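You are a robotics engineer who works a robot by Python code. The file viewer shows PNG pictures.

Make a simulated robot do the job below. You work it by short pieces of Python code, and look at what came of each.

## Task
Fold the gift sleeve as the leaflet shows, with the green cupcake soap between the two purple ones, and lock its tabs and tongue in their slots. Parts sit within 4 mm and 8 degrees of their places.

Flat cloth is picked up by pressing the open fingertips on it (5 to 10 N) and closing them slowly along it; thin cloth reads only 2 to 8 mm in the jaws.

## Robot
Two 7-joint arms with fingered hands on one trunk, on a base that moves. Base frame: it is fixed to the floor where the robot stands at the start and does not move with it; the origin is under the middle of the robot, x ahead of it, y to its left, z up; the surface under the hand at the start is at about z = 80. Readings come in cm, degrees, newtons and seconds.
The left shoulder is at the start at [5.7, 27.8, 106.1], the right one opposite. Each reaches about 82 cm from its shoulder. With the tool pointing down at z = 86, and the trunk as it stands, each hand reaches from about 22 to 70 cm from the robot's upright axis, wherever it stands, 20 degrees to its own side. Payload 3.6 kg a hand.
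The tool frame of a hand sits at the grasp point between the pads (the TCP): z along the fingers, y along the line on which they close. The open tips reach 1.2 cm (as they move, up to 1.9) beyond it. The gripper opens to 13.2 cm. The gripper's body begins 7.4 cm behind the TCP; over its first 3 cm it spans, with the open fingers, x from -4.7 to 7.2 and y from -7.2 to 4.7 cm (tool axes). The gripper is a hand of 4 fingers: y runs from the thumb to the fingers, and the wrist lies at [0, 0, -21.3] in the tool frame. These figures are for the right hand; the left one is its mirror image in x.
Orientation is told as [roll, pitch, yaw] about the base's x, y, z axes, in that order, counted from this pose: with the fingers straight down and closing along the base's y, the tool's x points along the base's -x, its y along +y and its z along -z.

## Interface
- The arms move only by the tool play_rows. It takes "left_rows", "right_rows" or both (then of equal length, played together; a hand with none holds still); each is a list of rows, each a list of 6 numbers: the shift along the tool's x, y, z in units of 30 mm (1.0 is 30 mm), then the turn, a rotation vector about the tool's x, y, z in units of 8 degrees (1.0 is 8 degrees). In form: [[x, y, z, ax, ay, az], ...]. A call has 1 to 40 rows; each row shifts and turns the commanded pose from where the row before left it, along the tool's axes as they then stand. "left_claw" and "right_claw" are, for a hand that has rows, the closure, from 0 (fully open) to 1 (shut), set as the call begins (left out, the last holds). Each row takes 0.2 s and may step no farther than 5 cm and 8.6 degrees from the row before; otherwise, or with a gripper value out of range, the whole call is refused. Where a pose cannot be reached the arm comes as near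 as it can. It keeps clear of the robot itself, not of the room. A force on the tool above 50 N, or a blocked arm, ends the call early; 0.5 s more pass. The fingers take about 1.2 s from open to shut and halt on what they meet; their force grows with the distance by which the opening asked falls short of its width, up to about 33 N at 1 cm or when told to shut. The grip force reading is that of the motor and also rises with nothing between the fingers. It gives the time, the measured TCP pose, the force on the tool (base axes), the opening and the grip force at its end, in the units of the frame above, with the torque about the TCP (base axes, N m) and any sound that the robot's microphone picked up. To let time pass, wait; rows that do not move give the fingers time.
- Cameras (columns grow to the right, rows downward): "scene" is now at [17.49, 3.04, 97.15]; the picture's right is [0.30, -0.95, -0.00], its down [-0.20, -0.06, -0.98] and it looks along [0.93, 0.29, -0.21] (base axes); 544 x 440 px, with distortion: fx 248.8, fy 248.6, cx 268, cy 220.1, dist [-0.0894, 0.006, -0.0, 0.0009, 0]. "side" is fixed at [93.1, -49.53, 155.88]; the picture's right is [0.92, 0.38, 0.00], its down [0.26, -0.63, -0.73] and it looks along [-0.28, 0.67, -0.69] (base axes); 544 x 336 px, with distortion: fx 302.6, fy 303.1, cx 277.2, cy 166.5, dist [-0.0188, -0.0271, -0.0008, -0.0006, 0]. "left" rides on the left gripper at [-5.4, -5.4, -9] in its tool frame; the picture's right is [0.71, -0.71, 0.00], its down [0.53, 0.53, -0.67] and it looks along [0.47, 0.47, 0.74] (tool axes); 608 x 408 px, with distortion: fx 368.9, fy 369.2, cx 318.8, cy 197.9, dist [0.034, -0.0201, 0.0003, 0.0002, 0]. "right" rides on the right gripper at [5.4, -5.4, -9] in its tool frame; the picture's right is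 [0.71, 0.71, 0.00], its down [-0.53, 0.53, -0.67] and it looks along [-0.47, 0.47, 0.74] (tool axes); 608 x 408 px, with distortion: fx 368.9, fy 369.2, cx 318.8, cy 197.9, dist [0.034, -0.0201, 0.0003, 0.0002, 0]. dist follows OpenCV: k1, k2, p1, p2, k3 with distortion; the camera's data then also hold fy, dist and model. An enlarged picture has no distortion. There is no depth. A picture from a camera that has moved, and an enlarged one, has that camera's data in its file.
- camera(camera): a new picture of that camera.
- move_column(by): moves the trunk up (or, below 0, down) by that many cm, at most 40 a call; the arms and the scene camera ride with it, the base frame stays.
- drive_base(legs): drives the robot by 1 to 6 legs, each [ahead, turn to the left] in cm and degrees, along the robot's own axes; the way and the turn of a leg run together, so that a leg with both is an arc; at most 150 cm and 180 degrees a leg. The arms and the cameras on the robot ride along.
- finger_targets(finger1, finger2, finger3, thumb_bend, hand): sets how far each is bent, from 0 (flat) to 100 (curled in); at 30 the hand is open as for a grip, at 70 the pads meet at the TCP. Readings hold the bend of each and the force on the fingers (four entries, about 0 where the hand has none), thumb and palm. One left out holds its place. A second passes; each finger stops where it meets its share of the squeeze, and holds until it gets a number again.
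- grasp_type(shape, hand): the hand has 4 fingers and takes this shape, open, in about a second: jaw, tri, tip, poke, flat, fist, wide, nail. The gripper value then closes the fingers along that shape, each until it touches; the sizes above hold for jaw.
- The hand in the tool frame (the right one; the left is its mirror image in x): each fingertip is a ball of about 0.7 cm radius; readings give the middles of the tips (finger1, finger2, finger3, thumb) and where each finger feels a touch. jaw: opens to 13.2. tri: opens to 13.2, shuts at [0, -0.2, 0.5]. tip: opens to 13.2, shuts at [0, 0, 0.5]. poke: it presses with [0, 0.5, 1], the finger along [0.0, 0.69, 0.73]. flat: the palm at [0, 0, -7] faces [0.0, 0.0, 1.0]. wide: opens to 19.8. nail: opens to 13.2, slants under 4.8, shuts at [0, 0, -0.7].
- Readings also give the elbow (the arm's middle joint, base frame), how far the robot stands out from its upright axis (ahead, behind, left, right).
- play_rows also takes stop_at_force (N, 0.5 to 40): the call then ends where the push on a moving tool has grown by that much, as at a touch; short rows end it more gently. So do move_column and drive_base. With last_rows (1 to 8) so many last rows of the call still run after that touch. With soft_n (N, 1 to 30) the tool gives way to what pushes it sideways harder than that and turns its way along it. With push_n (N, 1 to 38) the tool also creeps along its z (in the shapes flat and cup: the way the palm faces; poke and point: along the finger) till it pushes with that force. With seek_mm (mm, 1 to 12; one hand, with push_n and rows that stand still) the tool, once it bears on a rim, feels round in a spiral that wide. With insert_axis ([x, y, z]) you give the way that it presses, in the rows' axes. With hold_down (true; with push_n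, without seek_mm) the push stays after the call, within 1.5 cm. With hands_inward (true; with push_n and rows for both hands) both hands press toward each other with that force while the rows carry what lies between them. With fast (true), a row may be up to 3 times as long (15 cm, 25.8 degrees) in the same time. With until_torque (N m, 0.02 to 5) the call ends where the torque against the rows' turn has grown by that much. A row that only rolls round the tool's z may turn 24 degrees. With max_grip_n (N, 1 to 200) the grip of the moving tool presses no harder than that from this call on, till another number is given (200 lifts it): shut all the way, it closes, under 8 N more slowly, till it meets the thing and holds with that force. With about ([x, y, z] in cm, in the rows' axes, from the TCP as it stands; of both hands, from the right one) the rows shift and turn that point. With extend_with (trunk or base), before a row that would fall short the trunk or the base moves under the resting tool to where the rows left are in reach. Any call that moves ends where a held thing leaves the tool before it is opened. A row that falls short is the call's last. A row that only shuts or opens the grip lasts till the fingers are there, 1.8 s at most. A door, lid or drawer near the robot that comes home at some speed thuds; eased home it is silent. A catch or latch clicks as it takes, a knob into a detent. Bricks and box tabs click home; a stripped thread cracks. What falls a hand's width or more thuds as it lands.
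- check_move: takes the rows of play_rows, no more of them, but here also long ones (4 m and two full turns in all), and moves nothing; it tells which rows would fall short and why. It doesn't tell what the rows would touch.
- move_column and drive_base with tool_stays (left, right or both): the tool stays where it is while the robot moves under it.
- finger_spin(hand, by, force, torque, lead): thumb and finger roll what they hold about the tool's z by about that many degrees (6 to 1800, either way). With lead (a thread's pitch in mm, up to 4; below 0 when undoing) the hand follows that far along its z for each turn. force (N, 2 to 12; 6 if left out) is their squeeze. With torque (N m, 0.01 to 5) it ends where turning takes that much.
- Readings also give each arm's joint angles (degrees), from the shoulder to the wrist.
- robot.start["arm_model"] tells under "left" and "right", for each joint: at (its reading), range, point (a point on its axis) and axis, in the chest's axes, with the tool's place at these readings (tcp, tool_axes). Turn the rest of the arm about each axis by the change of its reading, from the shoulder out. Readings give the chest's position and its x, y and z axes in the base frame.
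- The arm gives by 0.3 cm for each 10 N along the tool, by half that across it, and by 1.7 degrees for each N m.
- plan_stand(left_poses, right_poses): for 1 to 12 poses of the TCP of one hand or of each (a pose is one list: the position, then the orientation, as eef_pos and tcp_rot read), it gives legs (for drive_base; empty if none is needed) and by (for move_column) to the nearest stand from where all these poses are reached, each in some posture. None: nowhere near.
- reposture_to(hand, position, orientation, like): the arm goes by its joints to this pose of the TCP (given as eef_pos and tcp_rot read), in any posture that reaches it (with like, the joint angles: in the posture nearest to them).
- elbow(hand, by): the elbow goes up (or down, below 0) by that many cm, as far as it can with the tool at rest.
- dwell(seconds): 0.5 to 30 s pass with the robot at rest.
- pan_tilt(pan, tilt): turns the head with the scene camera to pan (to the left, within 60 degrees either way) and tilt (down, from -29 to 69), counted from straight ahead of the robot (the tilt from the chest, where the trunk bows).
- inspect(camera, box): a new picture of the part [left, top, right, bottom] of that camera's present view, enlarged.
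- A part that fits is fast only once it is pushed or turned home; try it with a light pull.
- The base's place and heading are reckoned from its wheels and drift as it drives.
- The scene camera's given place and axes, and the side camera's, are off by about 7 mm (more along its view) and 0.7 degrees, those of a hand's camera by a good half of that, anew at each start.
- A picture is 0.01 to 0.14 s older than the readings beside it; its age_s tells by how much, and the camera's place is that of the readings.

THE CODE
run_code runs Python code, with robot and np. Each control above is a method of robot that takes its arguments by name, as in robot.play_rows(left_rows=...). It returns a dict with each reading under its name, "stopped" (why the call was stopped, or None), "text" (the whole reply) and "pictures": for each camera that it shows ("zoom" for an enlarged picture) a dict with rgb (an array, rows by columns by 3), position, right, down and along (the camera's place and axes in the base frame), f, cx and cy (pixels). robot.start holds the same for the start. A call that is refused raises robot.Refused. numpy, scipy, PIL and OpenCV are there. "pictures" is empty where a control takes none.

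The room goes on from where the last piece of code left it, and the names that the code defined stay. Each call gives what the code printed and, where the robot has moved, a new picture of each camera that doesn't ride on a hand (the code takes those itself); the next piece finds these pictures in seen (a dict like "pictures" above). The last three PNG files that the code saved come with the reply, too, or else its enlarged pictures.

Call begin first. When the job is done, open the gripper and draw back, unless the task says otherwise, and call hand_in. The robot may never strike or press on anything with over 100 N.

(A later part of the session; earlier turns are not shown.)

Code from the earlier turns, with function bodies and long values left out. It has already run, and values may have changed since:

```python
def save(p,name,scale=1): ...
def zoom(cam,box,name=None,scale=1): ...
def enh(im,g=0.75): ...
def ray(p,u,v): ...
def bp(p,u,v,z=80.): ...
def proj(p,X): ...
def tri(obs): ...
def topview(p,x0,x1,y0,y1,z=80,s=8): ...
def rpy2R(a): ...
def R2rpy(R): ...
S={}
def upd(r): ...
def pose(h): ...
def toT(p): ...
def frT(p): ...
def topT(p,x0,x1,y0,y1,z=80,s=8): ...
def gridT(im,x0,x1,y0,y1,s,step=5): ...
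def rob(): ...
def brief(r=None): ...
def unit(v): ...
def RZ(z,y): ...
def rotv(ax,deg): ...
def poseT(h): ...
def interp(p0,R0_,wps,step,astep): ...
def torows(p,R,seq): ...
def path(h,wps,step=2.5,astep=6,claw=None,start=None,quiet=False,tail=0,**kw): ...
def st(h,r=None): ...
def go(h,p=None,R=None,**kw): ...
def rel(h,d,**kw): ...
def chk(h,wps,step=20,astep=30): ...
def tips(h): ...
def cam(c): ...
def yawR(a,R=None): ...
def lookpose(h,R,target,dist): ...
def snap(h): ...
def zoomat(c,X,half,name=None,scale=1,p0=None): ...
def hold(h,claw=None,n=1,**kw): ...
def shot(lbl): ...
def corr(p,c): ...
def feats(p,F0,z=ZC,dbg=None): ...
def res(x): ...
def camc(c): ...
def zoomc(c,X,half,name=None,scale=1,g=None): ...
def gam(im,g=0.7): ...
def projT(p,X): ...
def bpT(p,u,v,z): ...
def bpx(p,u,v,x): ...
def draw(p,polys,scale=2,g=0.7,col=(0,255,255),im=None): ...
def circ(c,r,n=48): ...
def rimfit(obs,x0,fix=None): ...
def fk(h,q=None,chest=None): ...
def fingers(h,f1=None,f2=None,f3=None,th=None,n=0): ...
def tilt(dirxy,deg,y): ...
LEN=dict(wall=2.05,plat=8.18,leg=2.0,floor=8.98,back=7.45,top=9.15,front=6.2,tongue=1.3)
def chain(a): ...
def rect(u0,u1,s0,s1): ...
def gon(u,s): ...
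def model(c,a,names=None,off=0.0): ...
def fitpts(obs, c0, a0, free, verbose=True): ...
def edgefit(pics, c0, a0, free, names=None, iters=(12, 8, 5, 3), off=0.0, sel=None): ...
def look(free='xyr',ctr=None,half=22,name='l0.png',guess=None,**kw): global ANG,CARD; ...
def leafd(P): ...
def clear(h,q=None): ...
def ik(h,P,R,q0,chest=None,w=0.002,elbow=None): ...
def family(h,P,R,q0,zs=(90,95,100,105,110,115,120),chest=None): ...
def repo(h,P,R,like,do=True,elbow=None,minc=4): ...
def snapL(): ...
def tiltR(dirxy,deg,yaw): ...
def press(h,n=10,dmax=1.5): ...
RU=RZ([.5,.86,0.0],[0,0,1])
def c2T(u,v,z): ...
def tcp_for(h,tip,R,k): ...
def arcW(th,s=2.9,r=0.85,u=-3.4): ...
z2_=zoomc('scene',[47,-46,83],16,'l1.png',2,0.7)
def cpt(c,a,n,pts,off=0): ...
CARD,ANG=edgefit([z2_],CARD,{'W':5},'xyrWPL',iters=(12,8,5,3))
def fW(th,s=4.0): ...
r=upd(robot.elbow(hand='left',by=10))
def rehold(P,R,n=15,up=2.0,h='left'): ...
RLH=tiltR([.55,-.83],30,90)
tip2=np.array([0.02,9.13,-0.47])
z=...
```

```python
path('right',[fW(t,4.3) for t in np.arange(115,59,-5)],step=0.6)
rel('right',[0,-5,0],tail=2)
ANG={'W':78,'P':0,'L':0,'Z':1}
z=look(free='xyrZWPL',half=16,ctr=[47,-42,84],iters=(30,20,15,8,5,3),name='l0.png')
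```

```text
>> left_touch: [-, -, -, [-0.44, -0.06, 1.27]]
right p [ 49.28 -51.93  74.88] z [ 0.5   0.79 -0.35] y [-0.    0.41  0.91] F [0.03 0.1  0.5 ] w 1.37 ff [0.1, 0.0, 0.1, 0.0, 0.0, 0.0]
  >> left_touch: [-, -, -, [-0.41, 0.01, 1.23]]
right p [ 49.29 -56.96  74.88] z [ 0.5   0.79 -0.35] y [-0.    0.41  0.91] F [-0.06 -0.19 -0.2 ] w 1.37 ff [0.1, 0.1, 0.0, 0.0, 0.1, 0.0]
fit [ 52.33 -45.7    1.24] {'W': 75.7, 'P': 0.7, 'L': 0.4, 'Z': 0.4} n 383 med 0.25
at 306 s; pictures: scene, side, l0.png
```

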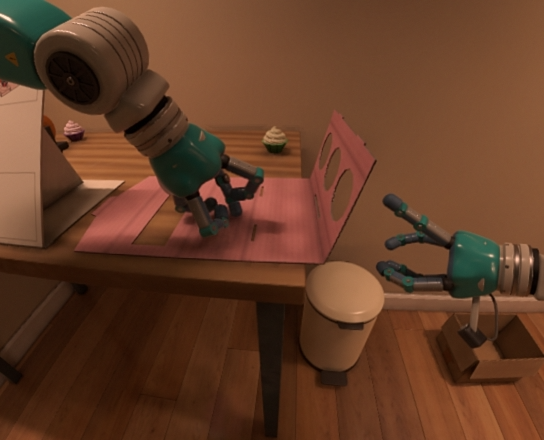

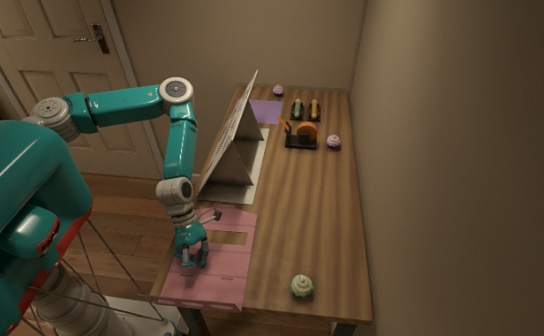

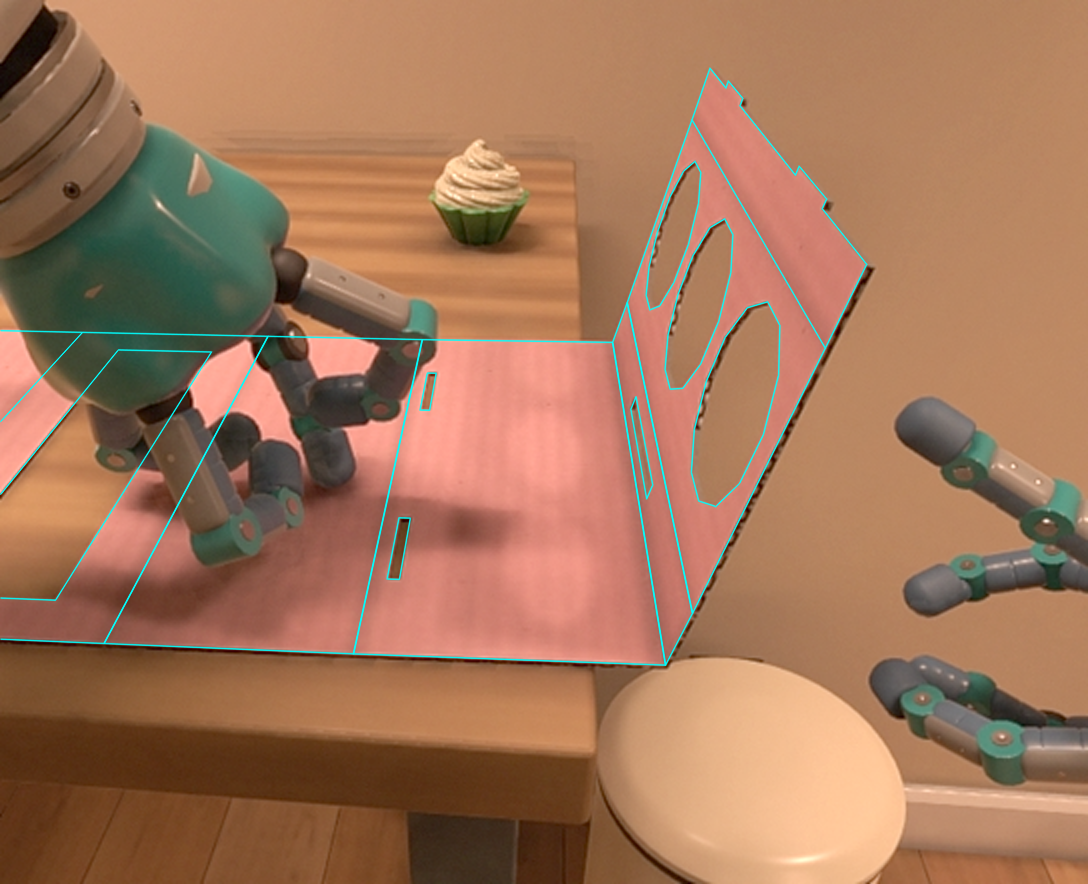

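```python
RLH=tiltR([.55,-.83],31,90)
rehold([49.5,-31.0],RLH,15)
def fW(th,s=4.0):
    R=rotv([1,0,0],-0.4*min(max(th,0),120))@RU; return (arcW(th,s)-R@tip2,R)
path('right',[fW(65,4.8)],step=1)
path('right',[fW(t,4.8) for t in np.arange(70,131,5)],step=0.5,tail=4); print(toT(S['right_mean force']),tips('right')[1]-arcW(130,4.8))
ANG={'W':122,'P':4,'L':0,'Z':7}
z=look(free='xyrZWP',half=16,ctr=[47,-40,84],iters=(30,20,15,8,5,3),name='l0.png')
```

```text
[80.9, 59.0, -91.3, 119.9, -116.5, 41.9, 89.2] {'upper': 14.3, 'fore': 7.2, 'hand': 7.3, 'cam': 7.3, 'tips': 16.0}
  >> left_touch: [-, -, -, [-0.37, 0.01, 1.25]]
left p [ 49.29 -31.33  81.62] z [ 0.3  -0.43 -0.85] y [-0.95 -0.07 -0.3 ] F [ 2.21  5.39 14.8 ] w 0.02 ff [0.0, 0.0, 0.0, 0.1, 14.8, 0.0]
[ 49.48 -31.61  81.05]
  >> left_touch: [-, -, -, [-0.37, -0.02, 1.28]]
right p [ 49.28 -52.15  75.66] z [ 0.5   0.78 -0.38] y [-0.01  0.44  0.9 ] F [-0.13 -0.8  -0.2 ] w 1.37 ff [0.0, 0.1, 0.1, 0.0, 0.0, 0.0]
  >> left_touch: [-, -, -, [-0.39, 0.09, 1.28]]
  >> right_touch: [-, [0.31, 10.02, -0.83], -, -]
right p [ 49.07 -50.01  78.07] z [ 0.5   0.58 -0.64] y [0.   0.74 0.67] F [-0.44 -1.85  1.6 ] w 1.37 ff [0.0, 1.5, 0.1, 0.0, 0.0, 0.0]
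[-0.18 -1.36  0.62] [-0.38 -0.09  1.24]
fit [ 52.14 -45.91   1.09] {'W': 115.2, 'P': 10.7, 'L': 0.0, 'Z': 4.6} n 380 med 0.6
at 318 s; pictures: scene, side, l0.png
```

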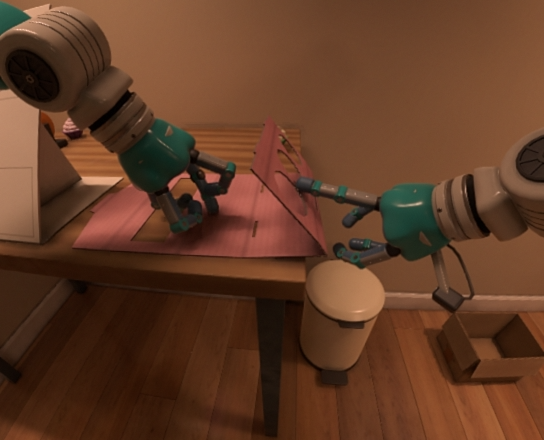

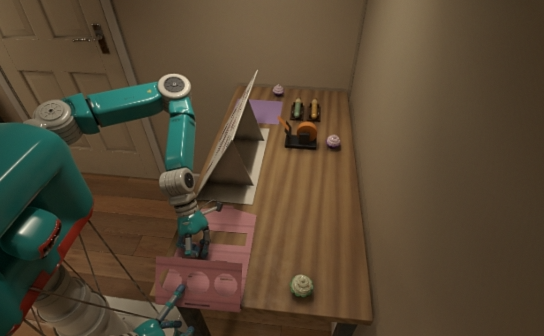

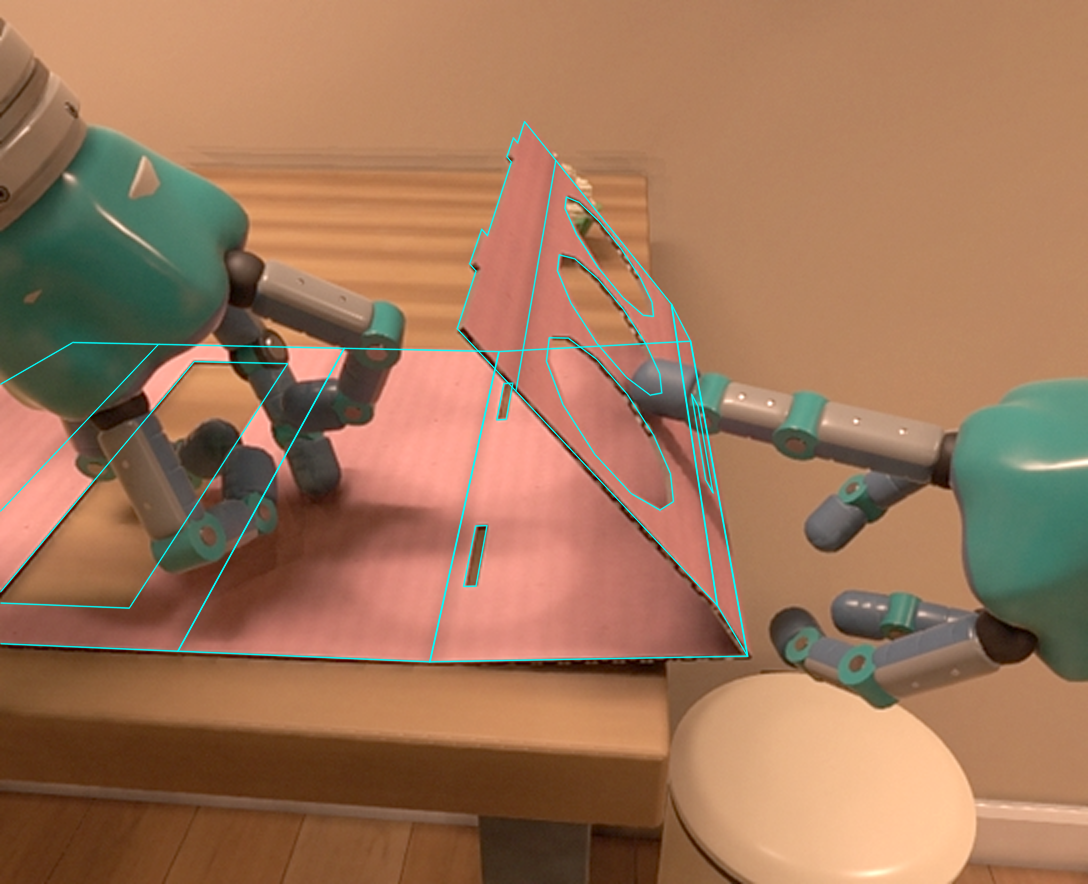

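```python
path('right',[fW(t,4.8) for t in np.arange(134,145,2.5)],step=0.5,tail=4); print(toT(S['right_mean force']))
ANG={'W':127,'P':10,'L':0,'Z':4}
z=look(free='xyrZWP',half=16,ctr=[47,-40,84],iters=(30,20,15,8,5,3),name='l0.png')
path('right',[fW(t,4.8) for t in np.arange(140,69,-5)],step=0.6)
rel('right',[0,-5,0],tail=2)
ANG={'W':87,'P':1,'L':0,'Z':0}
z=look(free='xyrWPL',half=16,ctr=[47,-42,84],iters=(30,20,15,8,5,3),name='l1.png')
```

```text
>> left_touch: [-, -, -, [-0.42, -0.03, 1.26]]
  >> right_touch: [-, [0.34, 9.89, -0.74], -, -]
right p [ 48.89 -49.14  77.13] z [ 0.5   0.58 -0.64] y [0.01 0.74 0.67] F [-0.04 -1.55  0.7 ] w 1.37 ff [0.1, 1.6, 0.0, 0.0, 0.0, 0.1]
[ 0.47 -1.91  0.55]
fit [ 52.12 -45.92   1.05] {'W': 130.0, 'P': 9.4, 'L': 0.0, 'Z': 3.8} n 391 med 0.26
  >> left_touch: [-, -, -, [-0.44, -0.03, 1.3]]
right p [ 49.14 -52.2   76.12] z [ 0.5   0.76 -0.41] y [-0.    0.48  0.88] F [-0.71 -0.63  0.3 ] w 1.37 ff [0.0, 0.1, 0.0, 0.0, 0.0, 0.0]
  >> left_touch: [-, -, -, [-0.28, -0.01, 1.29]]
right p [ 49.05 -57.27  75.93] z [ 0.5   0.76 -0.41] y [-0.    0.48  0.88] F [ 0.43 -0.65 -0.3 ] w 1.37 ff [0.0, 0.0, 0.0, 0.0, 0.0, 0.0]
fit [ 52.17 -45.94   1.21] {'W': 35.6, 'P': 77.0, 'L': 310.7, 'Z': 0.0} n 366 med 0.55
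at 324 s; pictures: scene, side, l0.png, l1.png
```

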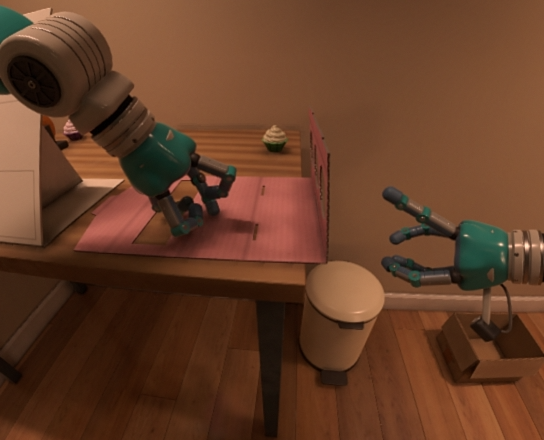

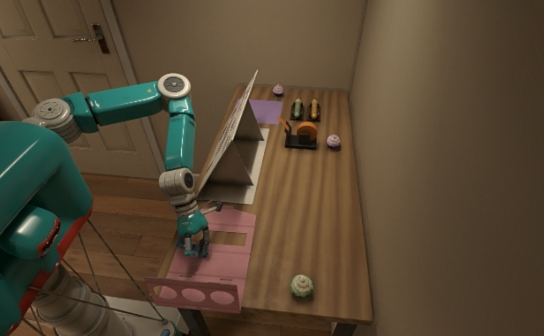

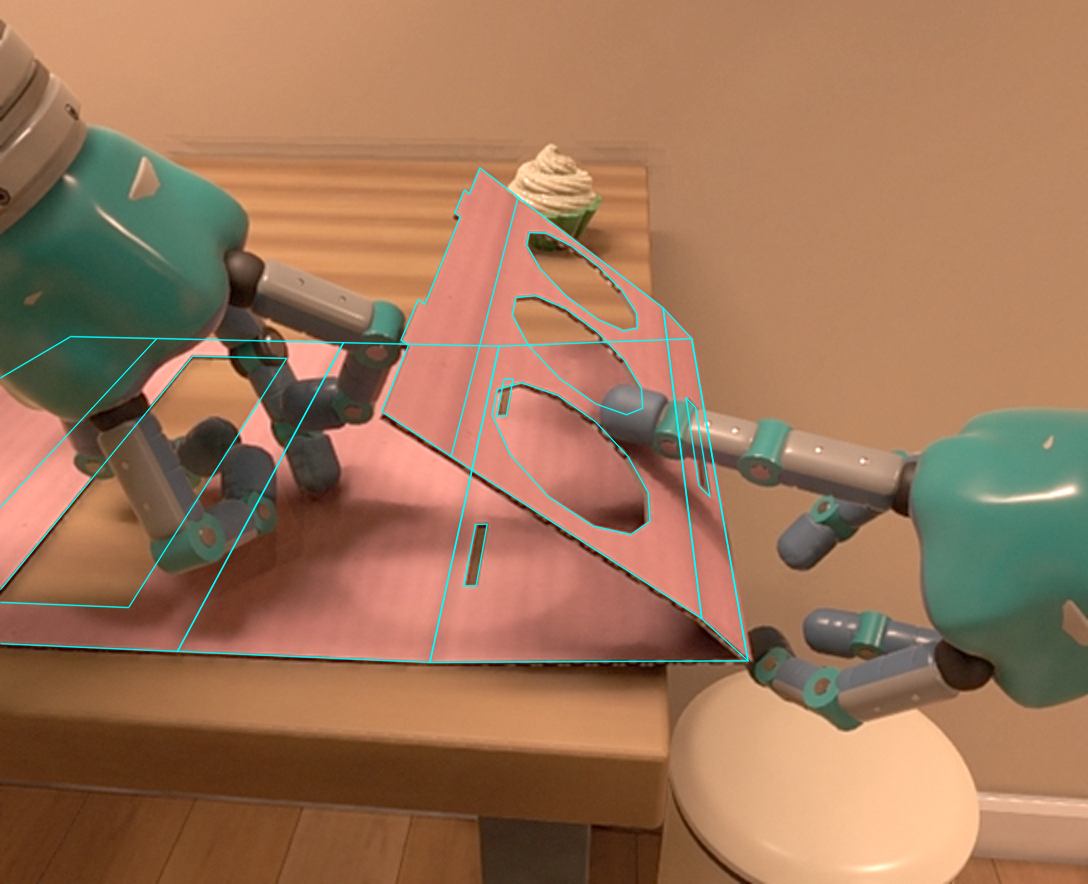

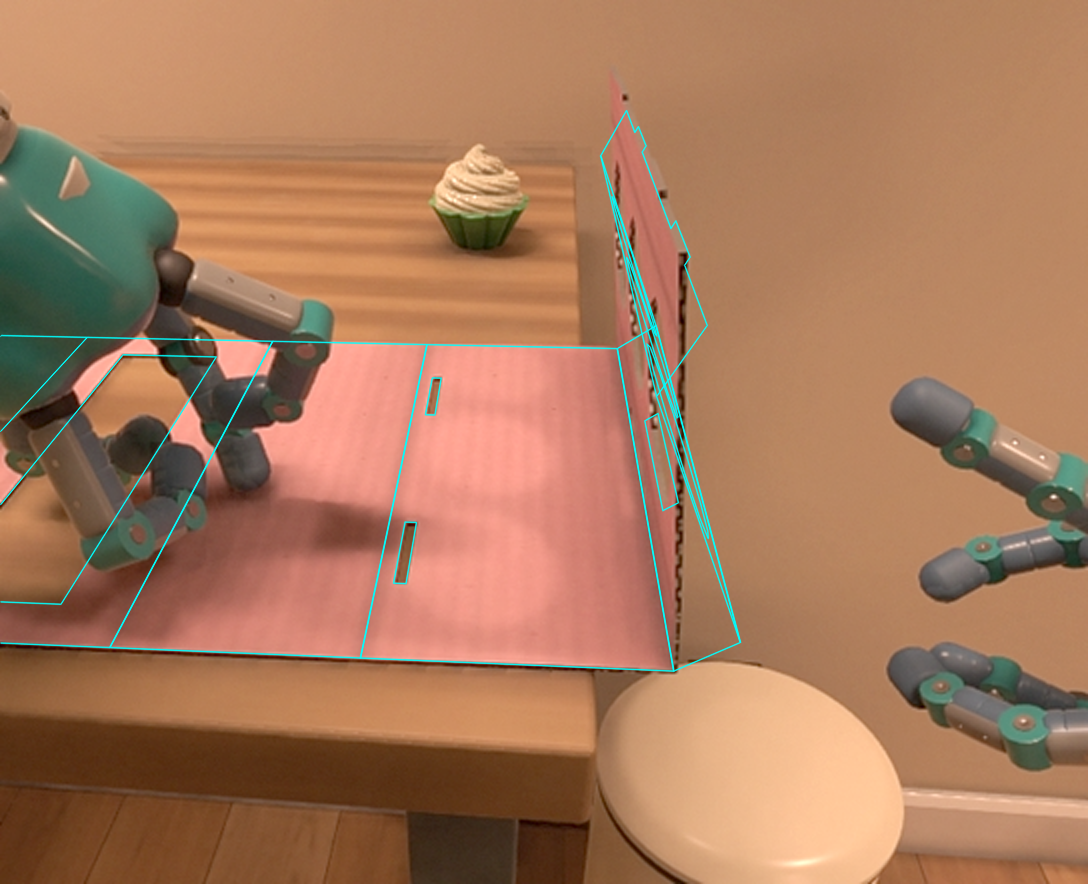

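```python
CARD,ANG=edgefit([z],CARD,{'W':92,'P':1},'xyrW',iters=(12,8,5,3))
rel('right',[-3,-8,3])
t0=tips('left')[3]; c0=list(CARD)
r=rel('left',[-3.2,0.3,0],step=0.3,push_n=13,tail=1); d=tips('left')[3]-t0; print(d)
z=look(guess=[c0[0]+d[0],c0[1]+d[1],c0[2]],free='xyrW',half=22,ctr=[45,-35,84],iters=(20,15,8,5,3),name='l0.png')
def chestAt(dx,dy,dyaw,dz=0):
    cp,ca=np.array(S['chest position']),np.array(S['chest axes']).T
    return (cp+frT([dx,dy,dz]),rotv([0,0,1],dyaw)@ca)
def RF(roll,yaw=0): return rotv([0,0,1],yaw)@rotv([1,0,0],-roll)@RZ([1,0,0],[0,1,0])
for ch in [(-11,0,0,0),(-11,0,0,10),(-14,0,0,10)]:
    print(ch)
    for P,roll in (([39.5,-45.5,91.5],10),([39.5,-44,89.5],130),([39.5,-37.5,81.2],190)):
        print(' roll',roll); 
        for ze in (88,96):
            q,e=ik('right',np.array(P),RF(roll),[30,20,-60,100,60,-60,-100+roll],chestAt(*ch),elbow=ze+ch[3]); print('   ',q.round(),round(e,1),fk('right',q,chestAt(*ch))[0][3].round())
```

```text
fit [ 52.21 -45.95   1.45] {'W': 95.0, 'P': 1.0} n 389 med 0.65
  >> left_touch: [-, -, -, [-0.4, 0.0, 1.14]]
right p [ 45.99 -65.17  78.93] z [ 0.5   0.76 -0.41] y [-0.    0.48  0.88] F [-0.23  1.    0.9 ] w 1.37 ff [0.0, 0.0, 0.0, 0.0, 0.0, 0.0]
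  >> left_touch: [-, -, -, [-0.47, -0.21, 1.24]]
left p [ 46.3  -31.32  81.46] z [ 0.3  -0.43 -0.85] y [-0.95 -0.07 -0.3 ] F [ 4.43  0.89 10.7 ] w 0.02 ff [0.0, 0.0, 0.0, 0.0, 11.6, 0.1]
[-2.66  0.09 -0.06]
fit [ 49.2  -45.83   0.29] {'W': 94.5, 'P': 1.0} n 450 med 0.7
(-11, 0, 0, 0)
 roll 10
    [ 45.  16. -75. 115. -46. -97. -21.] 0.0 [ 20. -74.  88.]
    [  64.   19.  -91.  115.  -31. -111.   -4.] 0.0 [ 26. -73.  96.]
 roll 130
    [ 46.  14. -78. 110. 133.  97.  42.] 0.0 [ 20. -73.  88.]
    [ 65.  16. -94. 110. 150. 111.  60.] 0.0 [ 26. -71.  96.]
 roll 190
    [ 39.   0. -79.  84. -56. -88. 172.] 0.1 [ 16. -66.  85.]
    [ 40.   0. -80.  84. -55. -89. 172.] 0.2 [ 16. -66.  85.]
(-11, 0, 0, 10)
 roll 10
    [ 47.  16. -89.  99. -47. -97.  -1.] 0.0 [ 20. -74.  98.]
    [  67.   12. -109.   99.  -24. -111.   19.] 0.0 [ 26. -69. 106.]
 roll 130
    [ 47.  12. -91.  93. 134.  97.  62.] 0.0 [ 20. -72.  98.]
    [  68.    7. -112.   93.  160.  110.   83.] 0.0 [ 26. -67. 106.]
 roll 190
    [ 11. -13. -53.  68. -90. -55. 172.] 2.4 [  3. -62.  91.]
    [ 11. -13. -53.  68. -90. -55. 172.] 2.4 [  3. -62.  91.]
(-14, 0, 0, 10)
 roll 10
    [ 46.  16. -85.  95. -47. -91.  -1.] 0.0 [ 17. -74.  98.]
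    [  67.   14. -106.   95.  -25. -105.   18.] 0.0 [ 23. -70. 106.]
 roll 130
    [ 47.  12. -87.  89. 134.  91.  62.] 0.0 [ 17. -72.  98.]
    [  68.    9. -109.   89.  158.  105.   82.] 0.0 [ 23. -68. 106.]
 roll 190
    [ 14. -14. -48.  65. -90. -52. 172.] 2.6 [  1. -61.  91.]
    [ 14. -14. -48.  65. -90. -52. 172.] 2.6 [  1. -61.  91.]
at 328 s; pictures: scene, side, l0.png
```

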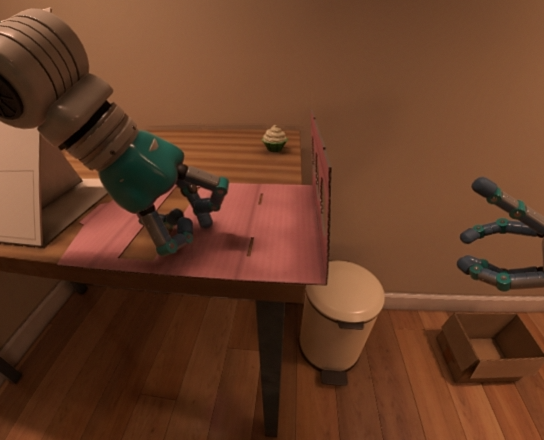

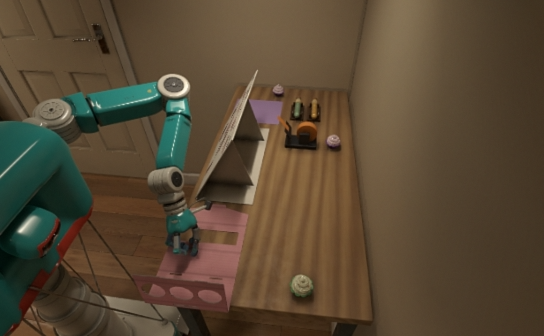

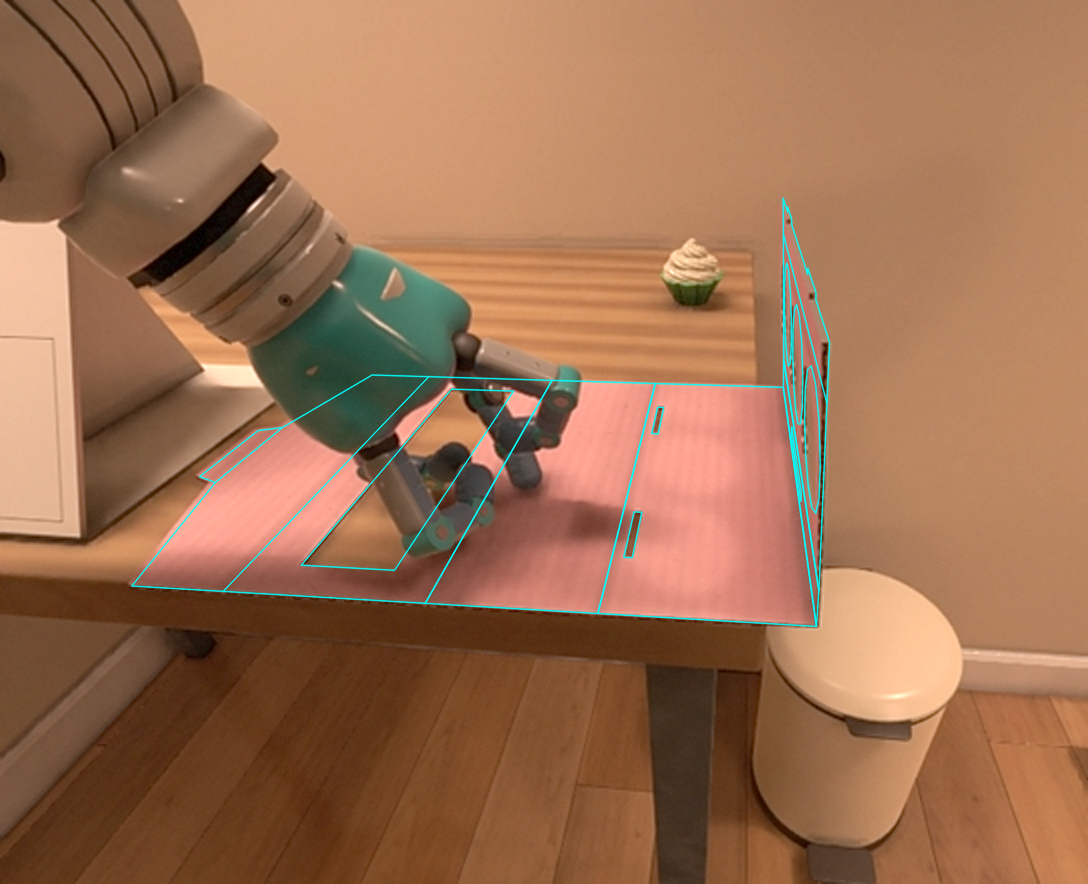

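```python
rel('left',[-0.2,0.5,3],step=0.6); go('left',[43,-27,96],RLH); print(clear('left'))
go('right',[42,-72,90],RZ([.8,.6,-.1],[0,0,1]))
r=upd(robot.drive_base(legs=[[-8,0],[0,-45],[-10,0],[0,45],[3,0]])); print(r['stopped'],rob()); brief()
upd(robot.pan_tilt(pan=-5,tilt=30))
z=look(free='xyrW',half=22,ctr=[45,-35,84],iters=(30,20,15,8,5,3),name='l0.png')
```

```text
left p [ 45.68 -30.67  83.85] z [ 0.29 -0.43 -0.86] y [-0.96 -0.07 -0.29] F [0.78 0.19 0.3 ] w 0.02 ff [0.0, 0.0, 0.0, 0.0, 0.1, 0.1]
left p [ 43.2  -27.13  96.01] z [ 0.28 -0.43 -0.86] y [-0.96 -0.06 -0.28] F [ 0.26 -0.18 -0.2 ] w 0.02 ff [0.0, 0.0, 0.0, 0.0, 0.0, 0.1]
{'upper': 24.1, 'fore': 16.9, 'hand': 10.5, 'cam': 6.2, 'tips': 13.8}
right p [ 41.99 -71.96  89.95] z [ 0.8   0.59 -0.1 ] y [0.08 0.06 0.99] F [-0.44 -0.08 -0.4 ] w 1.37 ff [0.0, 0.0, 0.0, 0.1, 0.0, 0.1]
None [ -7.25 -35.51  -0.7 ]
left T [ 31.15 -20.    95.9 ] rot [-18.1, 25.4, 101.9] F [ 0.3 -0.4  0.6] w 0.02 elbow [ 17.14  16.34 119.17] q [89.4, 78.0, -78.6, 138.1, -95.3, 52.0, 84.7]
right T [ 29.86 -65.08  90.  ] rot [84.2, -0.1, -37.2] F [-0.02 -0.41 -0.1 ] w 1.37 elbow [  3.51 -94.08 114.37] q [58.2, 96.7, -111.7, 136.4, 91.1, 48.4, -29.4]
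fit [ 48.7  -45.77   0.07] {'W': 95.1, 'P': 1.0} n 460 med 0.29
at 342 s; pictures: scene, side, l0.png
```

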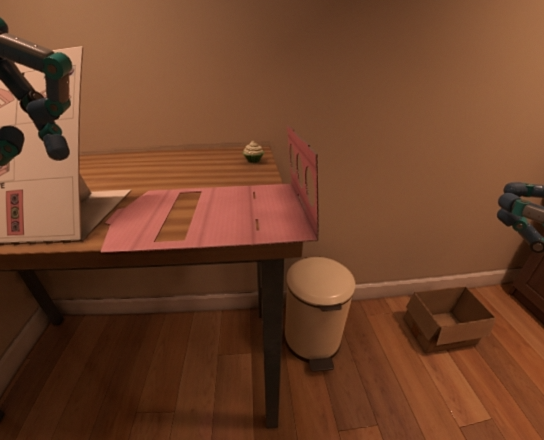

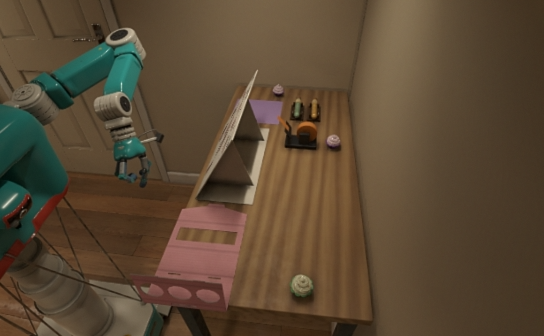

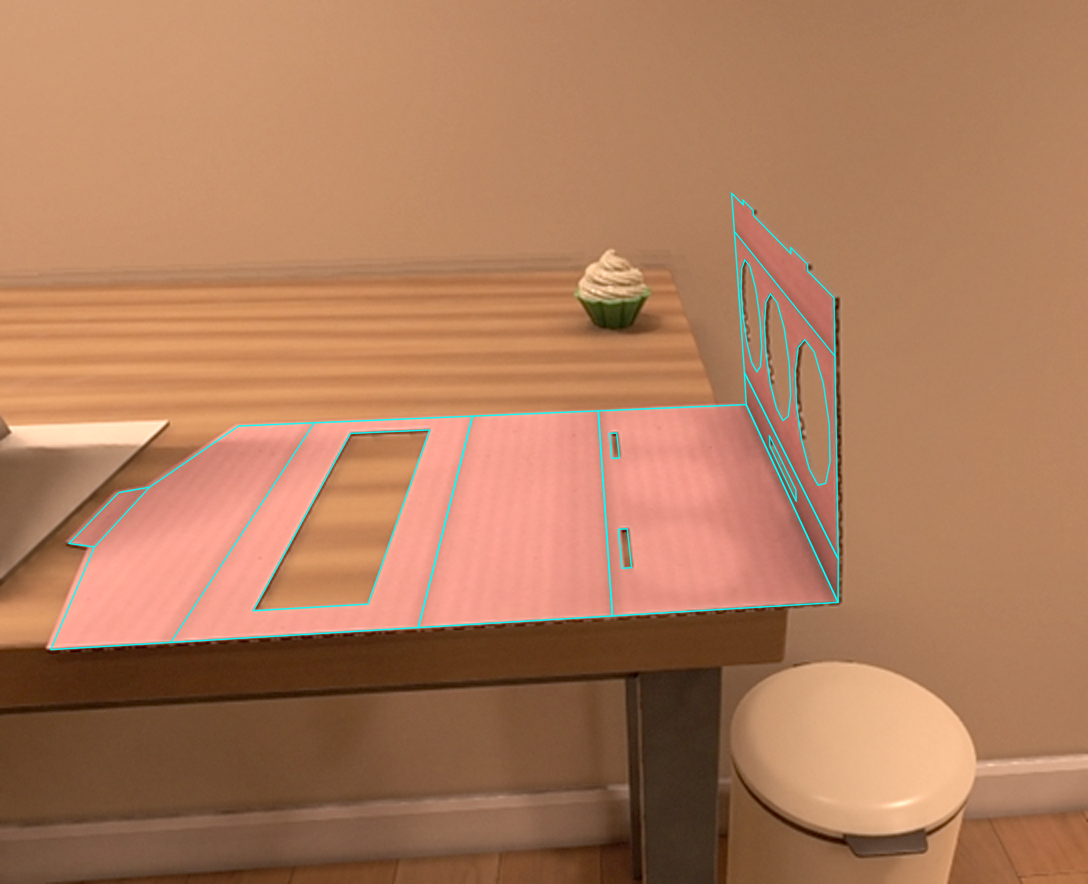

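```python
RLH=tiltR([.55,-.83],28,90)
go('left',[49,-31.0,88],RLH); print(S['left_joint angles'],clear('left'))
rehold([49.5,-31.2],RLH,15,up=-1)
upd(robot.grasp_type(shape='jaw',hand='right'))
upd(robot.grasp_type(shape='poke',hand='right')); hold('right',n=3)
fingers('right',None,58,None,58,n=3)
fingers('right',None,72,None,72,n=3); print(S['right_grip_force'])
fingers('right',None,78,None,78,n=3); print(S['right_grip_force'])
fingers('right',None,55,None,55,n=3)
upd(robot.grasp_type(shape='tip',hand='right')); hold('right',1.0,n=3); print(S['right_fingertips'],S['right_finger forces'],S['right_grip_force'])
fingers('right',100,None,None,None,n=3); print(S['right_grip_force'])
fingers('right',100,None,100,None,n=3); print(S['right_grip_force'])
save(cam('right'),'l0.png')
```

```text
left p [ 48.99 -31.32  87.98] z [ 0.26 -0.39 -0.88] y [-0.96 -0.06 -0.26] F [ 0.24 -0.59  0.5 ] w 0.02 ff [0.0, 0.0, 0.0, 0.0, 0.0, 0.0]
[86.1, 40.5, -81.0, 86.7, -93.2, 52.9, 66.0] {'upper': 20.6, 'fore': 10.9, 'hand': 9.5, 'cam': 6.6, 'tips': 15.6}
[81.0, 37.5, -83.0, 82.8, -96.7, 48.3, 63.9] {'upper': 18.9, 'fore': 8.3, 'hand': 7.7, 'cam': 7.5, 'tips': 16.0}
  >> left_touch: [-, -, -, [-0.41, -0.02, 1.33]]
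left p [ 49.21 -31.21  81.46] z [ 0.27 -0.4  -0.88] y [-0.96 -0.06 -0.27] F [ 2.54  5.09 14.7 ] w 0.02 ff [0.0, 0.0, 0.1, 0.0, 14.5, 0.0]
[ 49.38 -31.42  81.06]
right bend [77.0, 57.0, 76.0, 58.0] tips [[1.94, -0.02, -2.65], [0.05, 2.85, 0.51], [-1.86, -0.01, -2.69], [0.0, -2.48, 0.28]] ff [0.0, 0.0, 0.0, 0.0, 0.0, 0.0]
right bend [77.0, 70.0, 76.0, 73.0] tips [[1.94, -0.02, -2.65], [0.04, 0.68, 0.47], [-1.86, -0.01, -2.69], [-0.02, -0.28, 0.33]] ff [0.0, 0.1, 0.1, 0.2, 0.1, 0.0]
0.0
right bend [77.0, 70.0, 76.0, 75.0] tips [[1.94, -0.02, -2.65], [-0.08, 0.82, 0.26], [-1.86, -0.01, -2.69], [0.01, -0.15, 0.13]] ff [0.1, 0.0, 0.0, 0.0, 0.0, 0.1]
0.1
right bend [77.0, 55.0, 76.0, 56.0] tips [[1.94, -0.02, -2.65], [-0.01, 3.1, 0.53], [-1.86, -0.01, -2.69], [0.03, -2.93, 0.36]] ff [0.1, 0.0, 0.0, 0.1, 0.0, 0.0]
[[8.93, -0.02, -0.29], [-0.01, 0.33, 0.51], [-8.73, -0.04, -0.24], [-0.03, -0.41, 0.25]] [0.0, 0.1, 0.0, 0.1, 0.0, 0.0] 33.0
right bend [70.0, 71.0, 18.0, 73.0] tips [[0.84, 0.01, 0.29], [-0.03, 0.38, 0.62], [-8.21, -0.05, 0.08], [-0.03, -0.14, 0.14]] ff [0.0, 0.1, 0.0, 0.0, 0.0, 0.0]
0.0
right bend [70.0, 71.0, 67.0, 75.0] tips [[0.84, 0.01, 0.29], [-0.03, 0.38, 0.62], [-0.9, -0.02, 0.78], [0.05, 0.0, 0.11]] ff [0.1, 0.0, 0.1, 0.0, 0.0, 0.0]
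0.1
at 372 s; pictures: scene, side, l0.png
```

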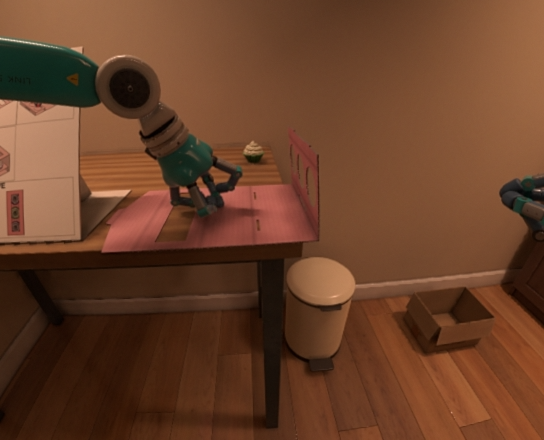

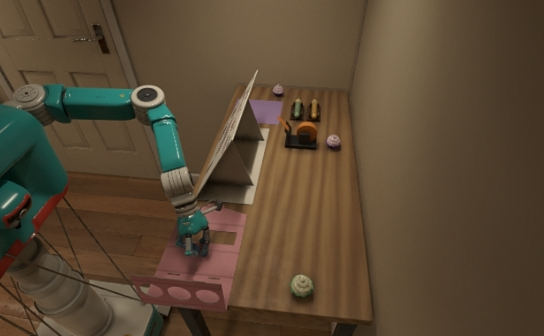

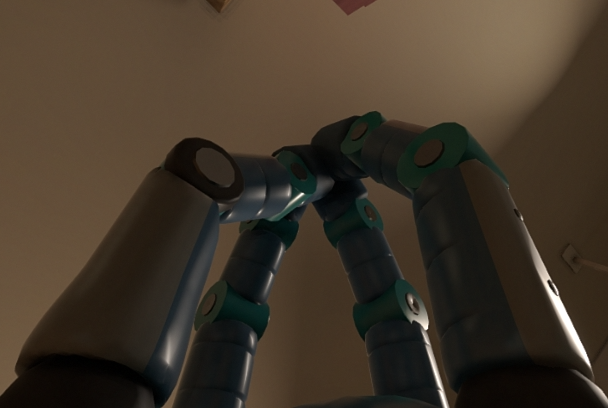

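```python
upd(robot.grasp_type(shape='jaw',hand='right'))
upd(robot.grasp_type(shape='poke',hand='right')); hold('right',n=3)
fingers('right',None,60,None,62,n=3)
Pp=cpt(CARD,ANG,'leg',(-9.6,1.2))[0]; print(Pp)
for P,roll,q7 in ((Pp-[6,0,0],6,160),(Pp,6,160),([39,-44,89.5],140,30),([39,-37.5,81.3],200,-20)):
    for ze in (84,90,96):
        q,e=ik('right',np.array(P),RF(roll),[45,16,-75,110,134,90,q7],elbow=ze); print(roll,q.round(),round(e,1),fk('right',q)[0][3].round())
```

```text
right bend [76.0, 60.0, 76.0, 63.0] tips [[1.93, 0.0, -2.72], [-0.02, 2.24, 0.61], [-2.01, 0.04, -2.7], [0.02, -1.68, 0.45]] ff [0.0, 0.1, 0.1, 0.0, 0.0, 0.0]
[ 39.1  -44.6   91.47]
6 [ 30.  23. -72. 129. 123.  92. 154.] 0.0 [ 11. -73.  84.]
6 [ 47.  27. -86. 130. 132. 108. 167.] 0.0 [ 19. -73.  90.]
6 [ 54.  27. -91. 130. 137. 113. 172.] 0.1 [ 21. -72.  93.]
6 [ 30.  22. -62. 122. 129.  81. 154.] 0.0 [ 12. -72.  84.]
6 [ 45.  28. -76. 122. 137.  96. 167.] 0.0 [ 19. -73.  90.]
6 [ 51.  30. -81. 122. 140. 100. 172.] 0.1 [ 21. -73.  92.]
140 [ 30.  22. -65. 119. 127.  82.  24.] 0.0 [ 12. -72.  84.]
140 [ 46.  27. -80. 119. 136.  96.  37.] 0.0 [ 19. -73.  90.]
140 [ 61.  28. -93. 119. 146. 107.  50.] 0.0 [ 24. -72.  96.]
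200 [ 35.  12. -77.  96. 123.  85. -19.] 0.0 [ 14. -66.  84.]
200 [ 53.  14. -94.  96. 139. 100.  -6.] 0.0 [ 21. -65.  90.]
200 [  68.   10. -108.   96.  157.  109.    9.] 0.0 [ 25. -62.  96.]
at 378 s; pictures: scene, side
```

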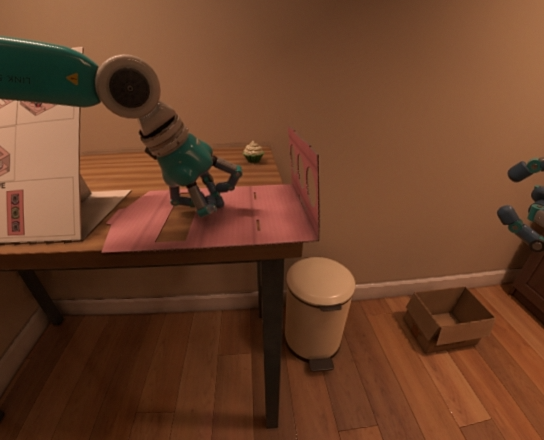

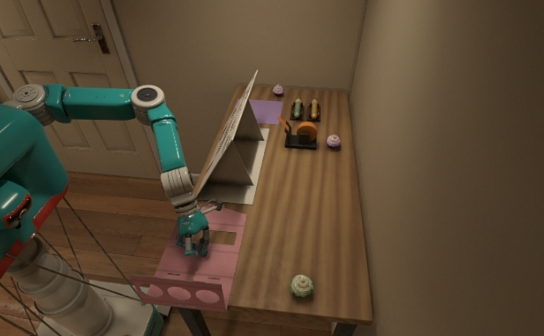

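```python
q=repo('right',[31,-62,91.5],RF(15),[30,25,-62,122,129,81,150],elbow=85,do=False)
```

```text
q [-16.  32. -27. 144. 132.  44. 135.] err 0.27 min leaflet clearance 39.2 tcp path [[30.0, -65.0, 90.0], [29.0, -59.0, 89.0], [29.0, -54.0, 89.0], [29.0, -51.0, 91.0], [30.0, -51.0, 92.0], [31.0, -55.0, 93.0], [31.0, -62.0, 91.0]]
at 378 s; pictures: none, as the robot has not moved
```

```python
go('right',[31,-72,92],None)
q=repo('right',[32,-54,91.5],RF(15),[30,25,-62,122,129,81,150],elbow=85,do=False)
```

```text
>> left_touch: [-, -, -, [-0.44, 0.05, 1.26]]
right p [ 31.12 -72.09  91.97] z [ 0.8   0.59 -0.1 ] y [0.08 0.06 0.99] F [-0.69 -0.94  0.  ] w 2.48 ff [0.1, 0.0, 0.0, 0.0, 0.0, 0.0]
q [ 15.  39. -61. 141. 124.  79. 147.] err 0.0 min leaflet clearance 39.6 tcp path [[31.0, -72.0, 92.0], [32.0, -66.0, 92.0], [32.0, -60.0, 93.0], [32.0, -57.0, 93.0], [32.0, -54.0, 93.0], [32.0, -54.0, 93.0], [32.0, -54.0, 91.0]]
at 380 s; pictures: scene, side
```

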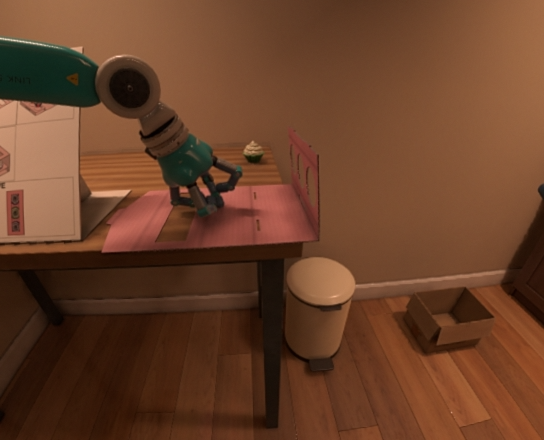

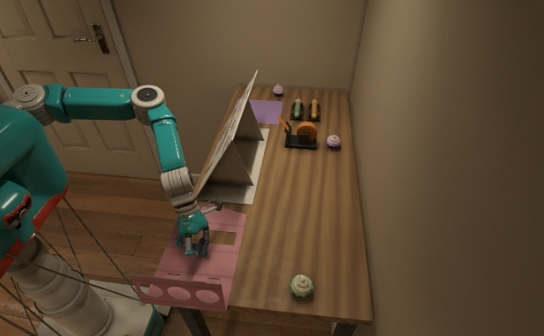

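```python
q=repo('right',[32,-54,91.5],RF(15),[30,25,-62,122,129,81,150],elbow=85)
mid=(np.array(S['right_fingertips'][1])+np.array(S['right_fingertips'][3]))/2; print(mid)
go('right',Pp-RF(8)@mid-[4,0,0],RF(8),step=1.5,tail=1); print(S['right_joint angles'])
def ball(p,X,r=0.7):
    d=unit(X-toT(p['position'])); a=unit(np.cross(d,[0,0.01,1])); b=np.cross(d,a); t=np.linspace(0,2*np.pi,25)
    return X+r*(np.cos(t)[:,None]*a+np.sin(t)[:,None]*b)
def show(p,name=None,scale=2,hs=('right',),names=None):
    im=draw(p,model(CARD,ANG,names),scale)
    for h in hs: im=draw(p,[ball(p,t) for t in tips(h)],scale,col=(255,255,0),im=im)
    if name: save(im,name)
    return im
z=zoomc('scene',[40,-42,87],13); show(z,'l0.png')
pr=camc('right'); show(pr,'l1.png')
```

```text
q [ 15.  39. -61. 141. 124.  79. 147.] err 0.0 min leaflet clearance 39.6 tcp path [[31.0, -72.0, 92.0], [32.0, -66.0, 92.0], [32.0, -60.0, 93.0], [32.0, -57.0, 93.0], [32.0, -54.0, 93.0], [32.0, -54.0, 93.0], [32.0, -54.0, 91.0]]
  >> left_touch: [-, -, -, [-0.41, -0.09, 1.31]]
right p [ 31.89 -54.03  91.49] z [ 1. -0. -0.] y [ 0.    0.97 -0.26] F [ 0.46 -0.55 -0.3 ] w 2.48 ff [0.1, 0.0, 0.0, 0.1, 0.0, 0.0]
[38.4, 46.5, -83.5, 141.8, 128.1, 99.8, 161.2] {'upper': 67.7, 'fore': 48.5, 'hand': 39.8, 'cam': 51.4, 'tips': 41.3}
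[0.   0.28 0.53]
  >> left_touch: [-, -, -, [-0.37, 0.03, 1.34]]
right p [ 34.66 -44.7   91.61] z [ 1. -0. -0.] y [-0.    0.99 -0.15] F [-0.56 -0.15 -0.7 ] w 2.48 ff [0.0, 0.0, 0.0, 0.1, 0.0, 0.1]
[30.9, 24.1, -70.3, 128.7, 125.6, 91.1, 152.5]
at 386 s; pictures: scene, side, l0.png, l1.png
```

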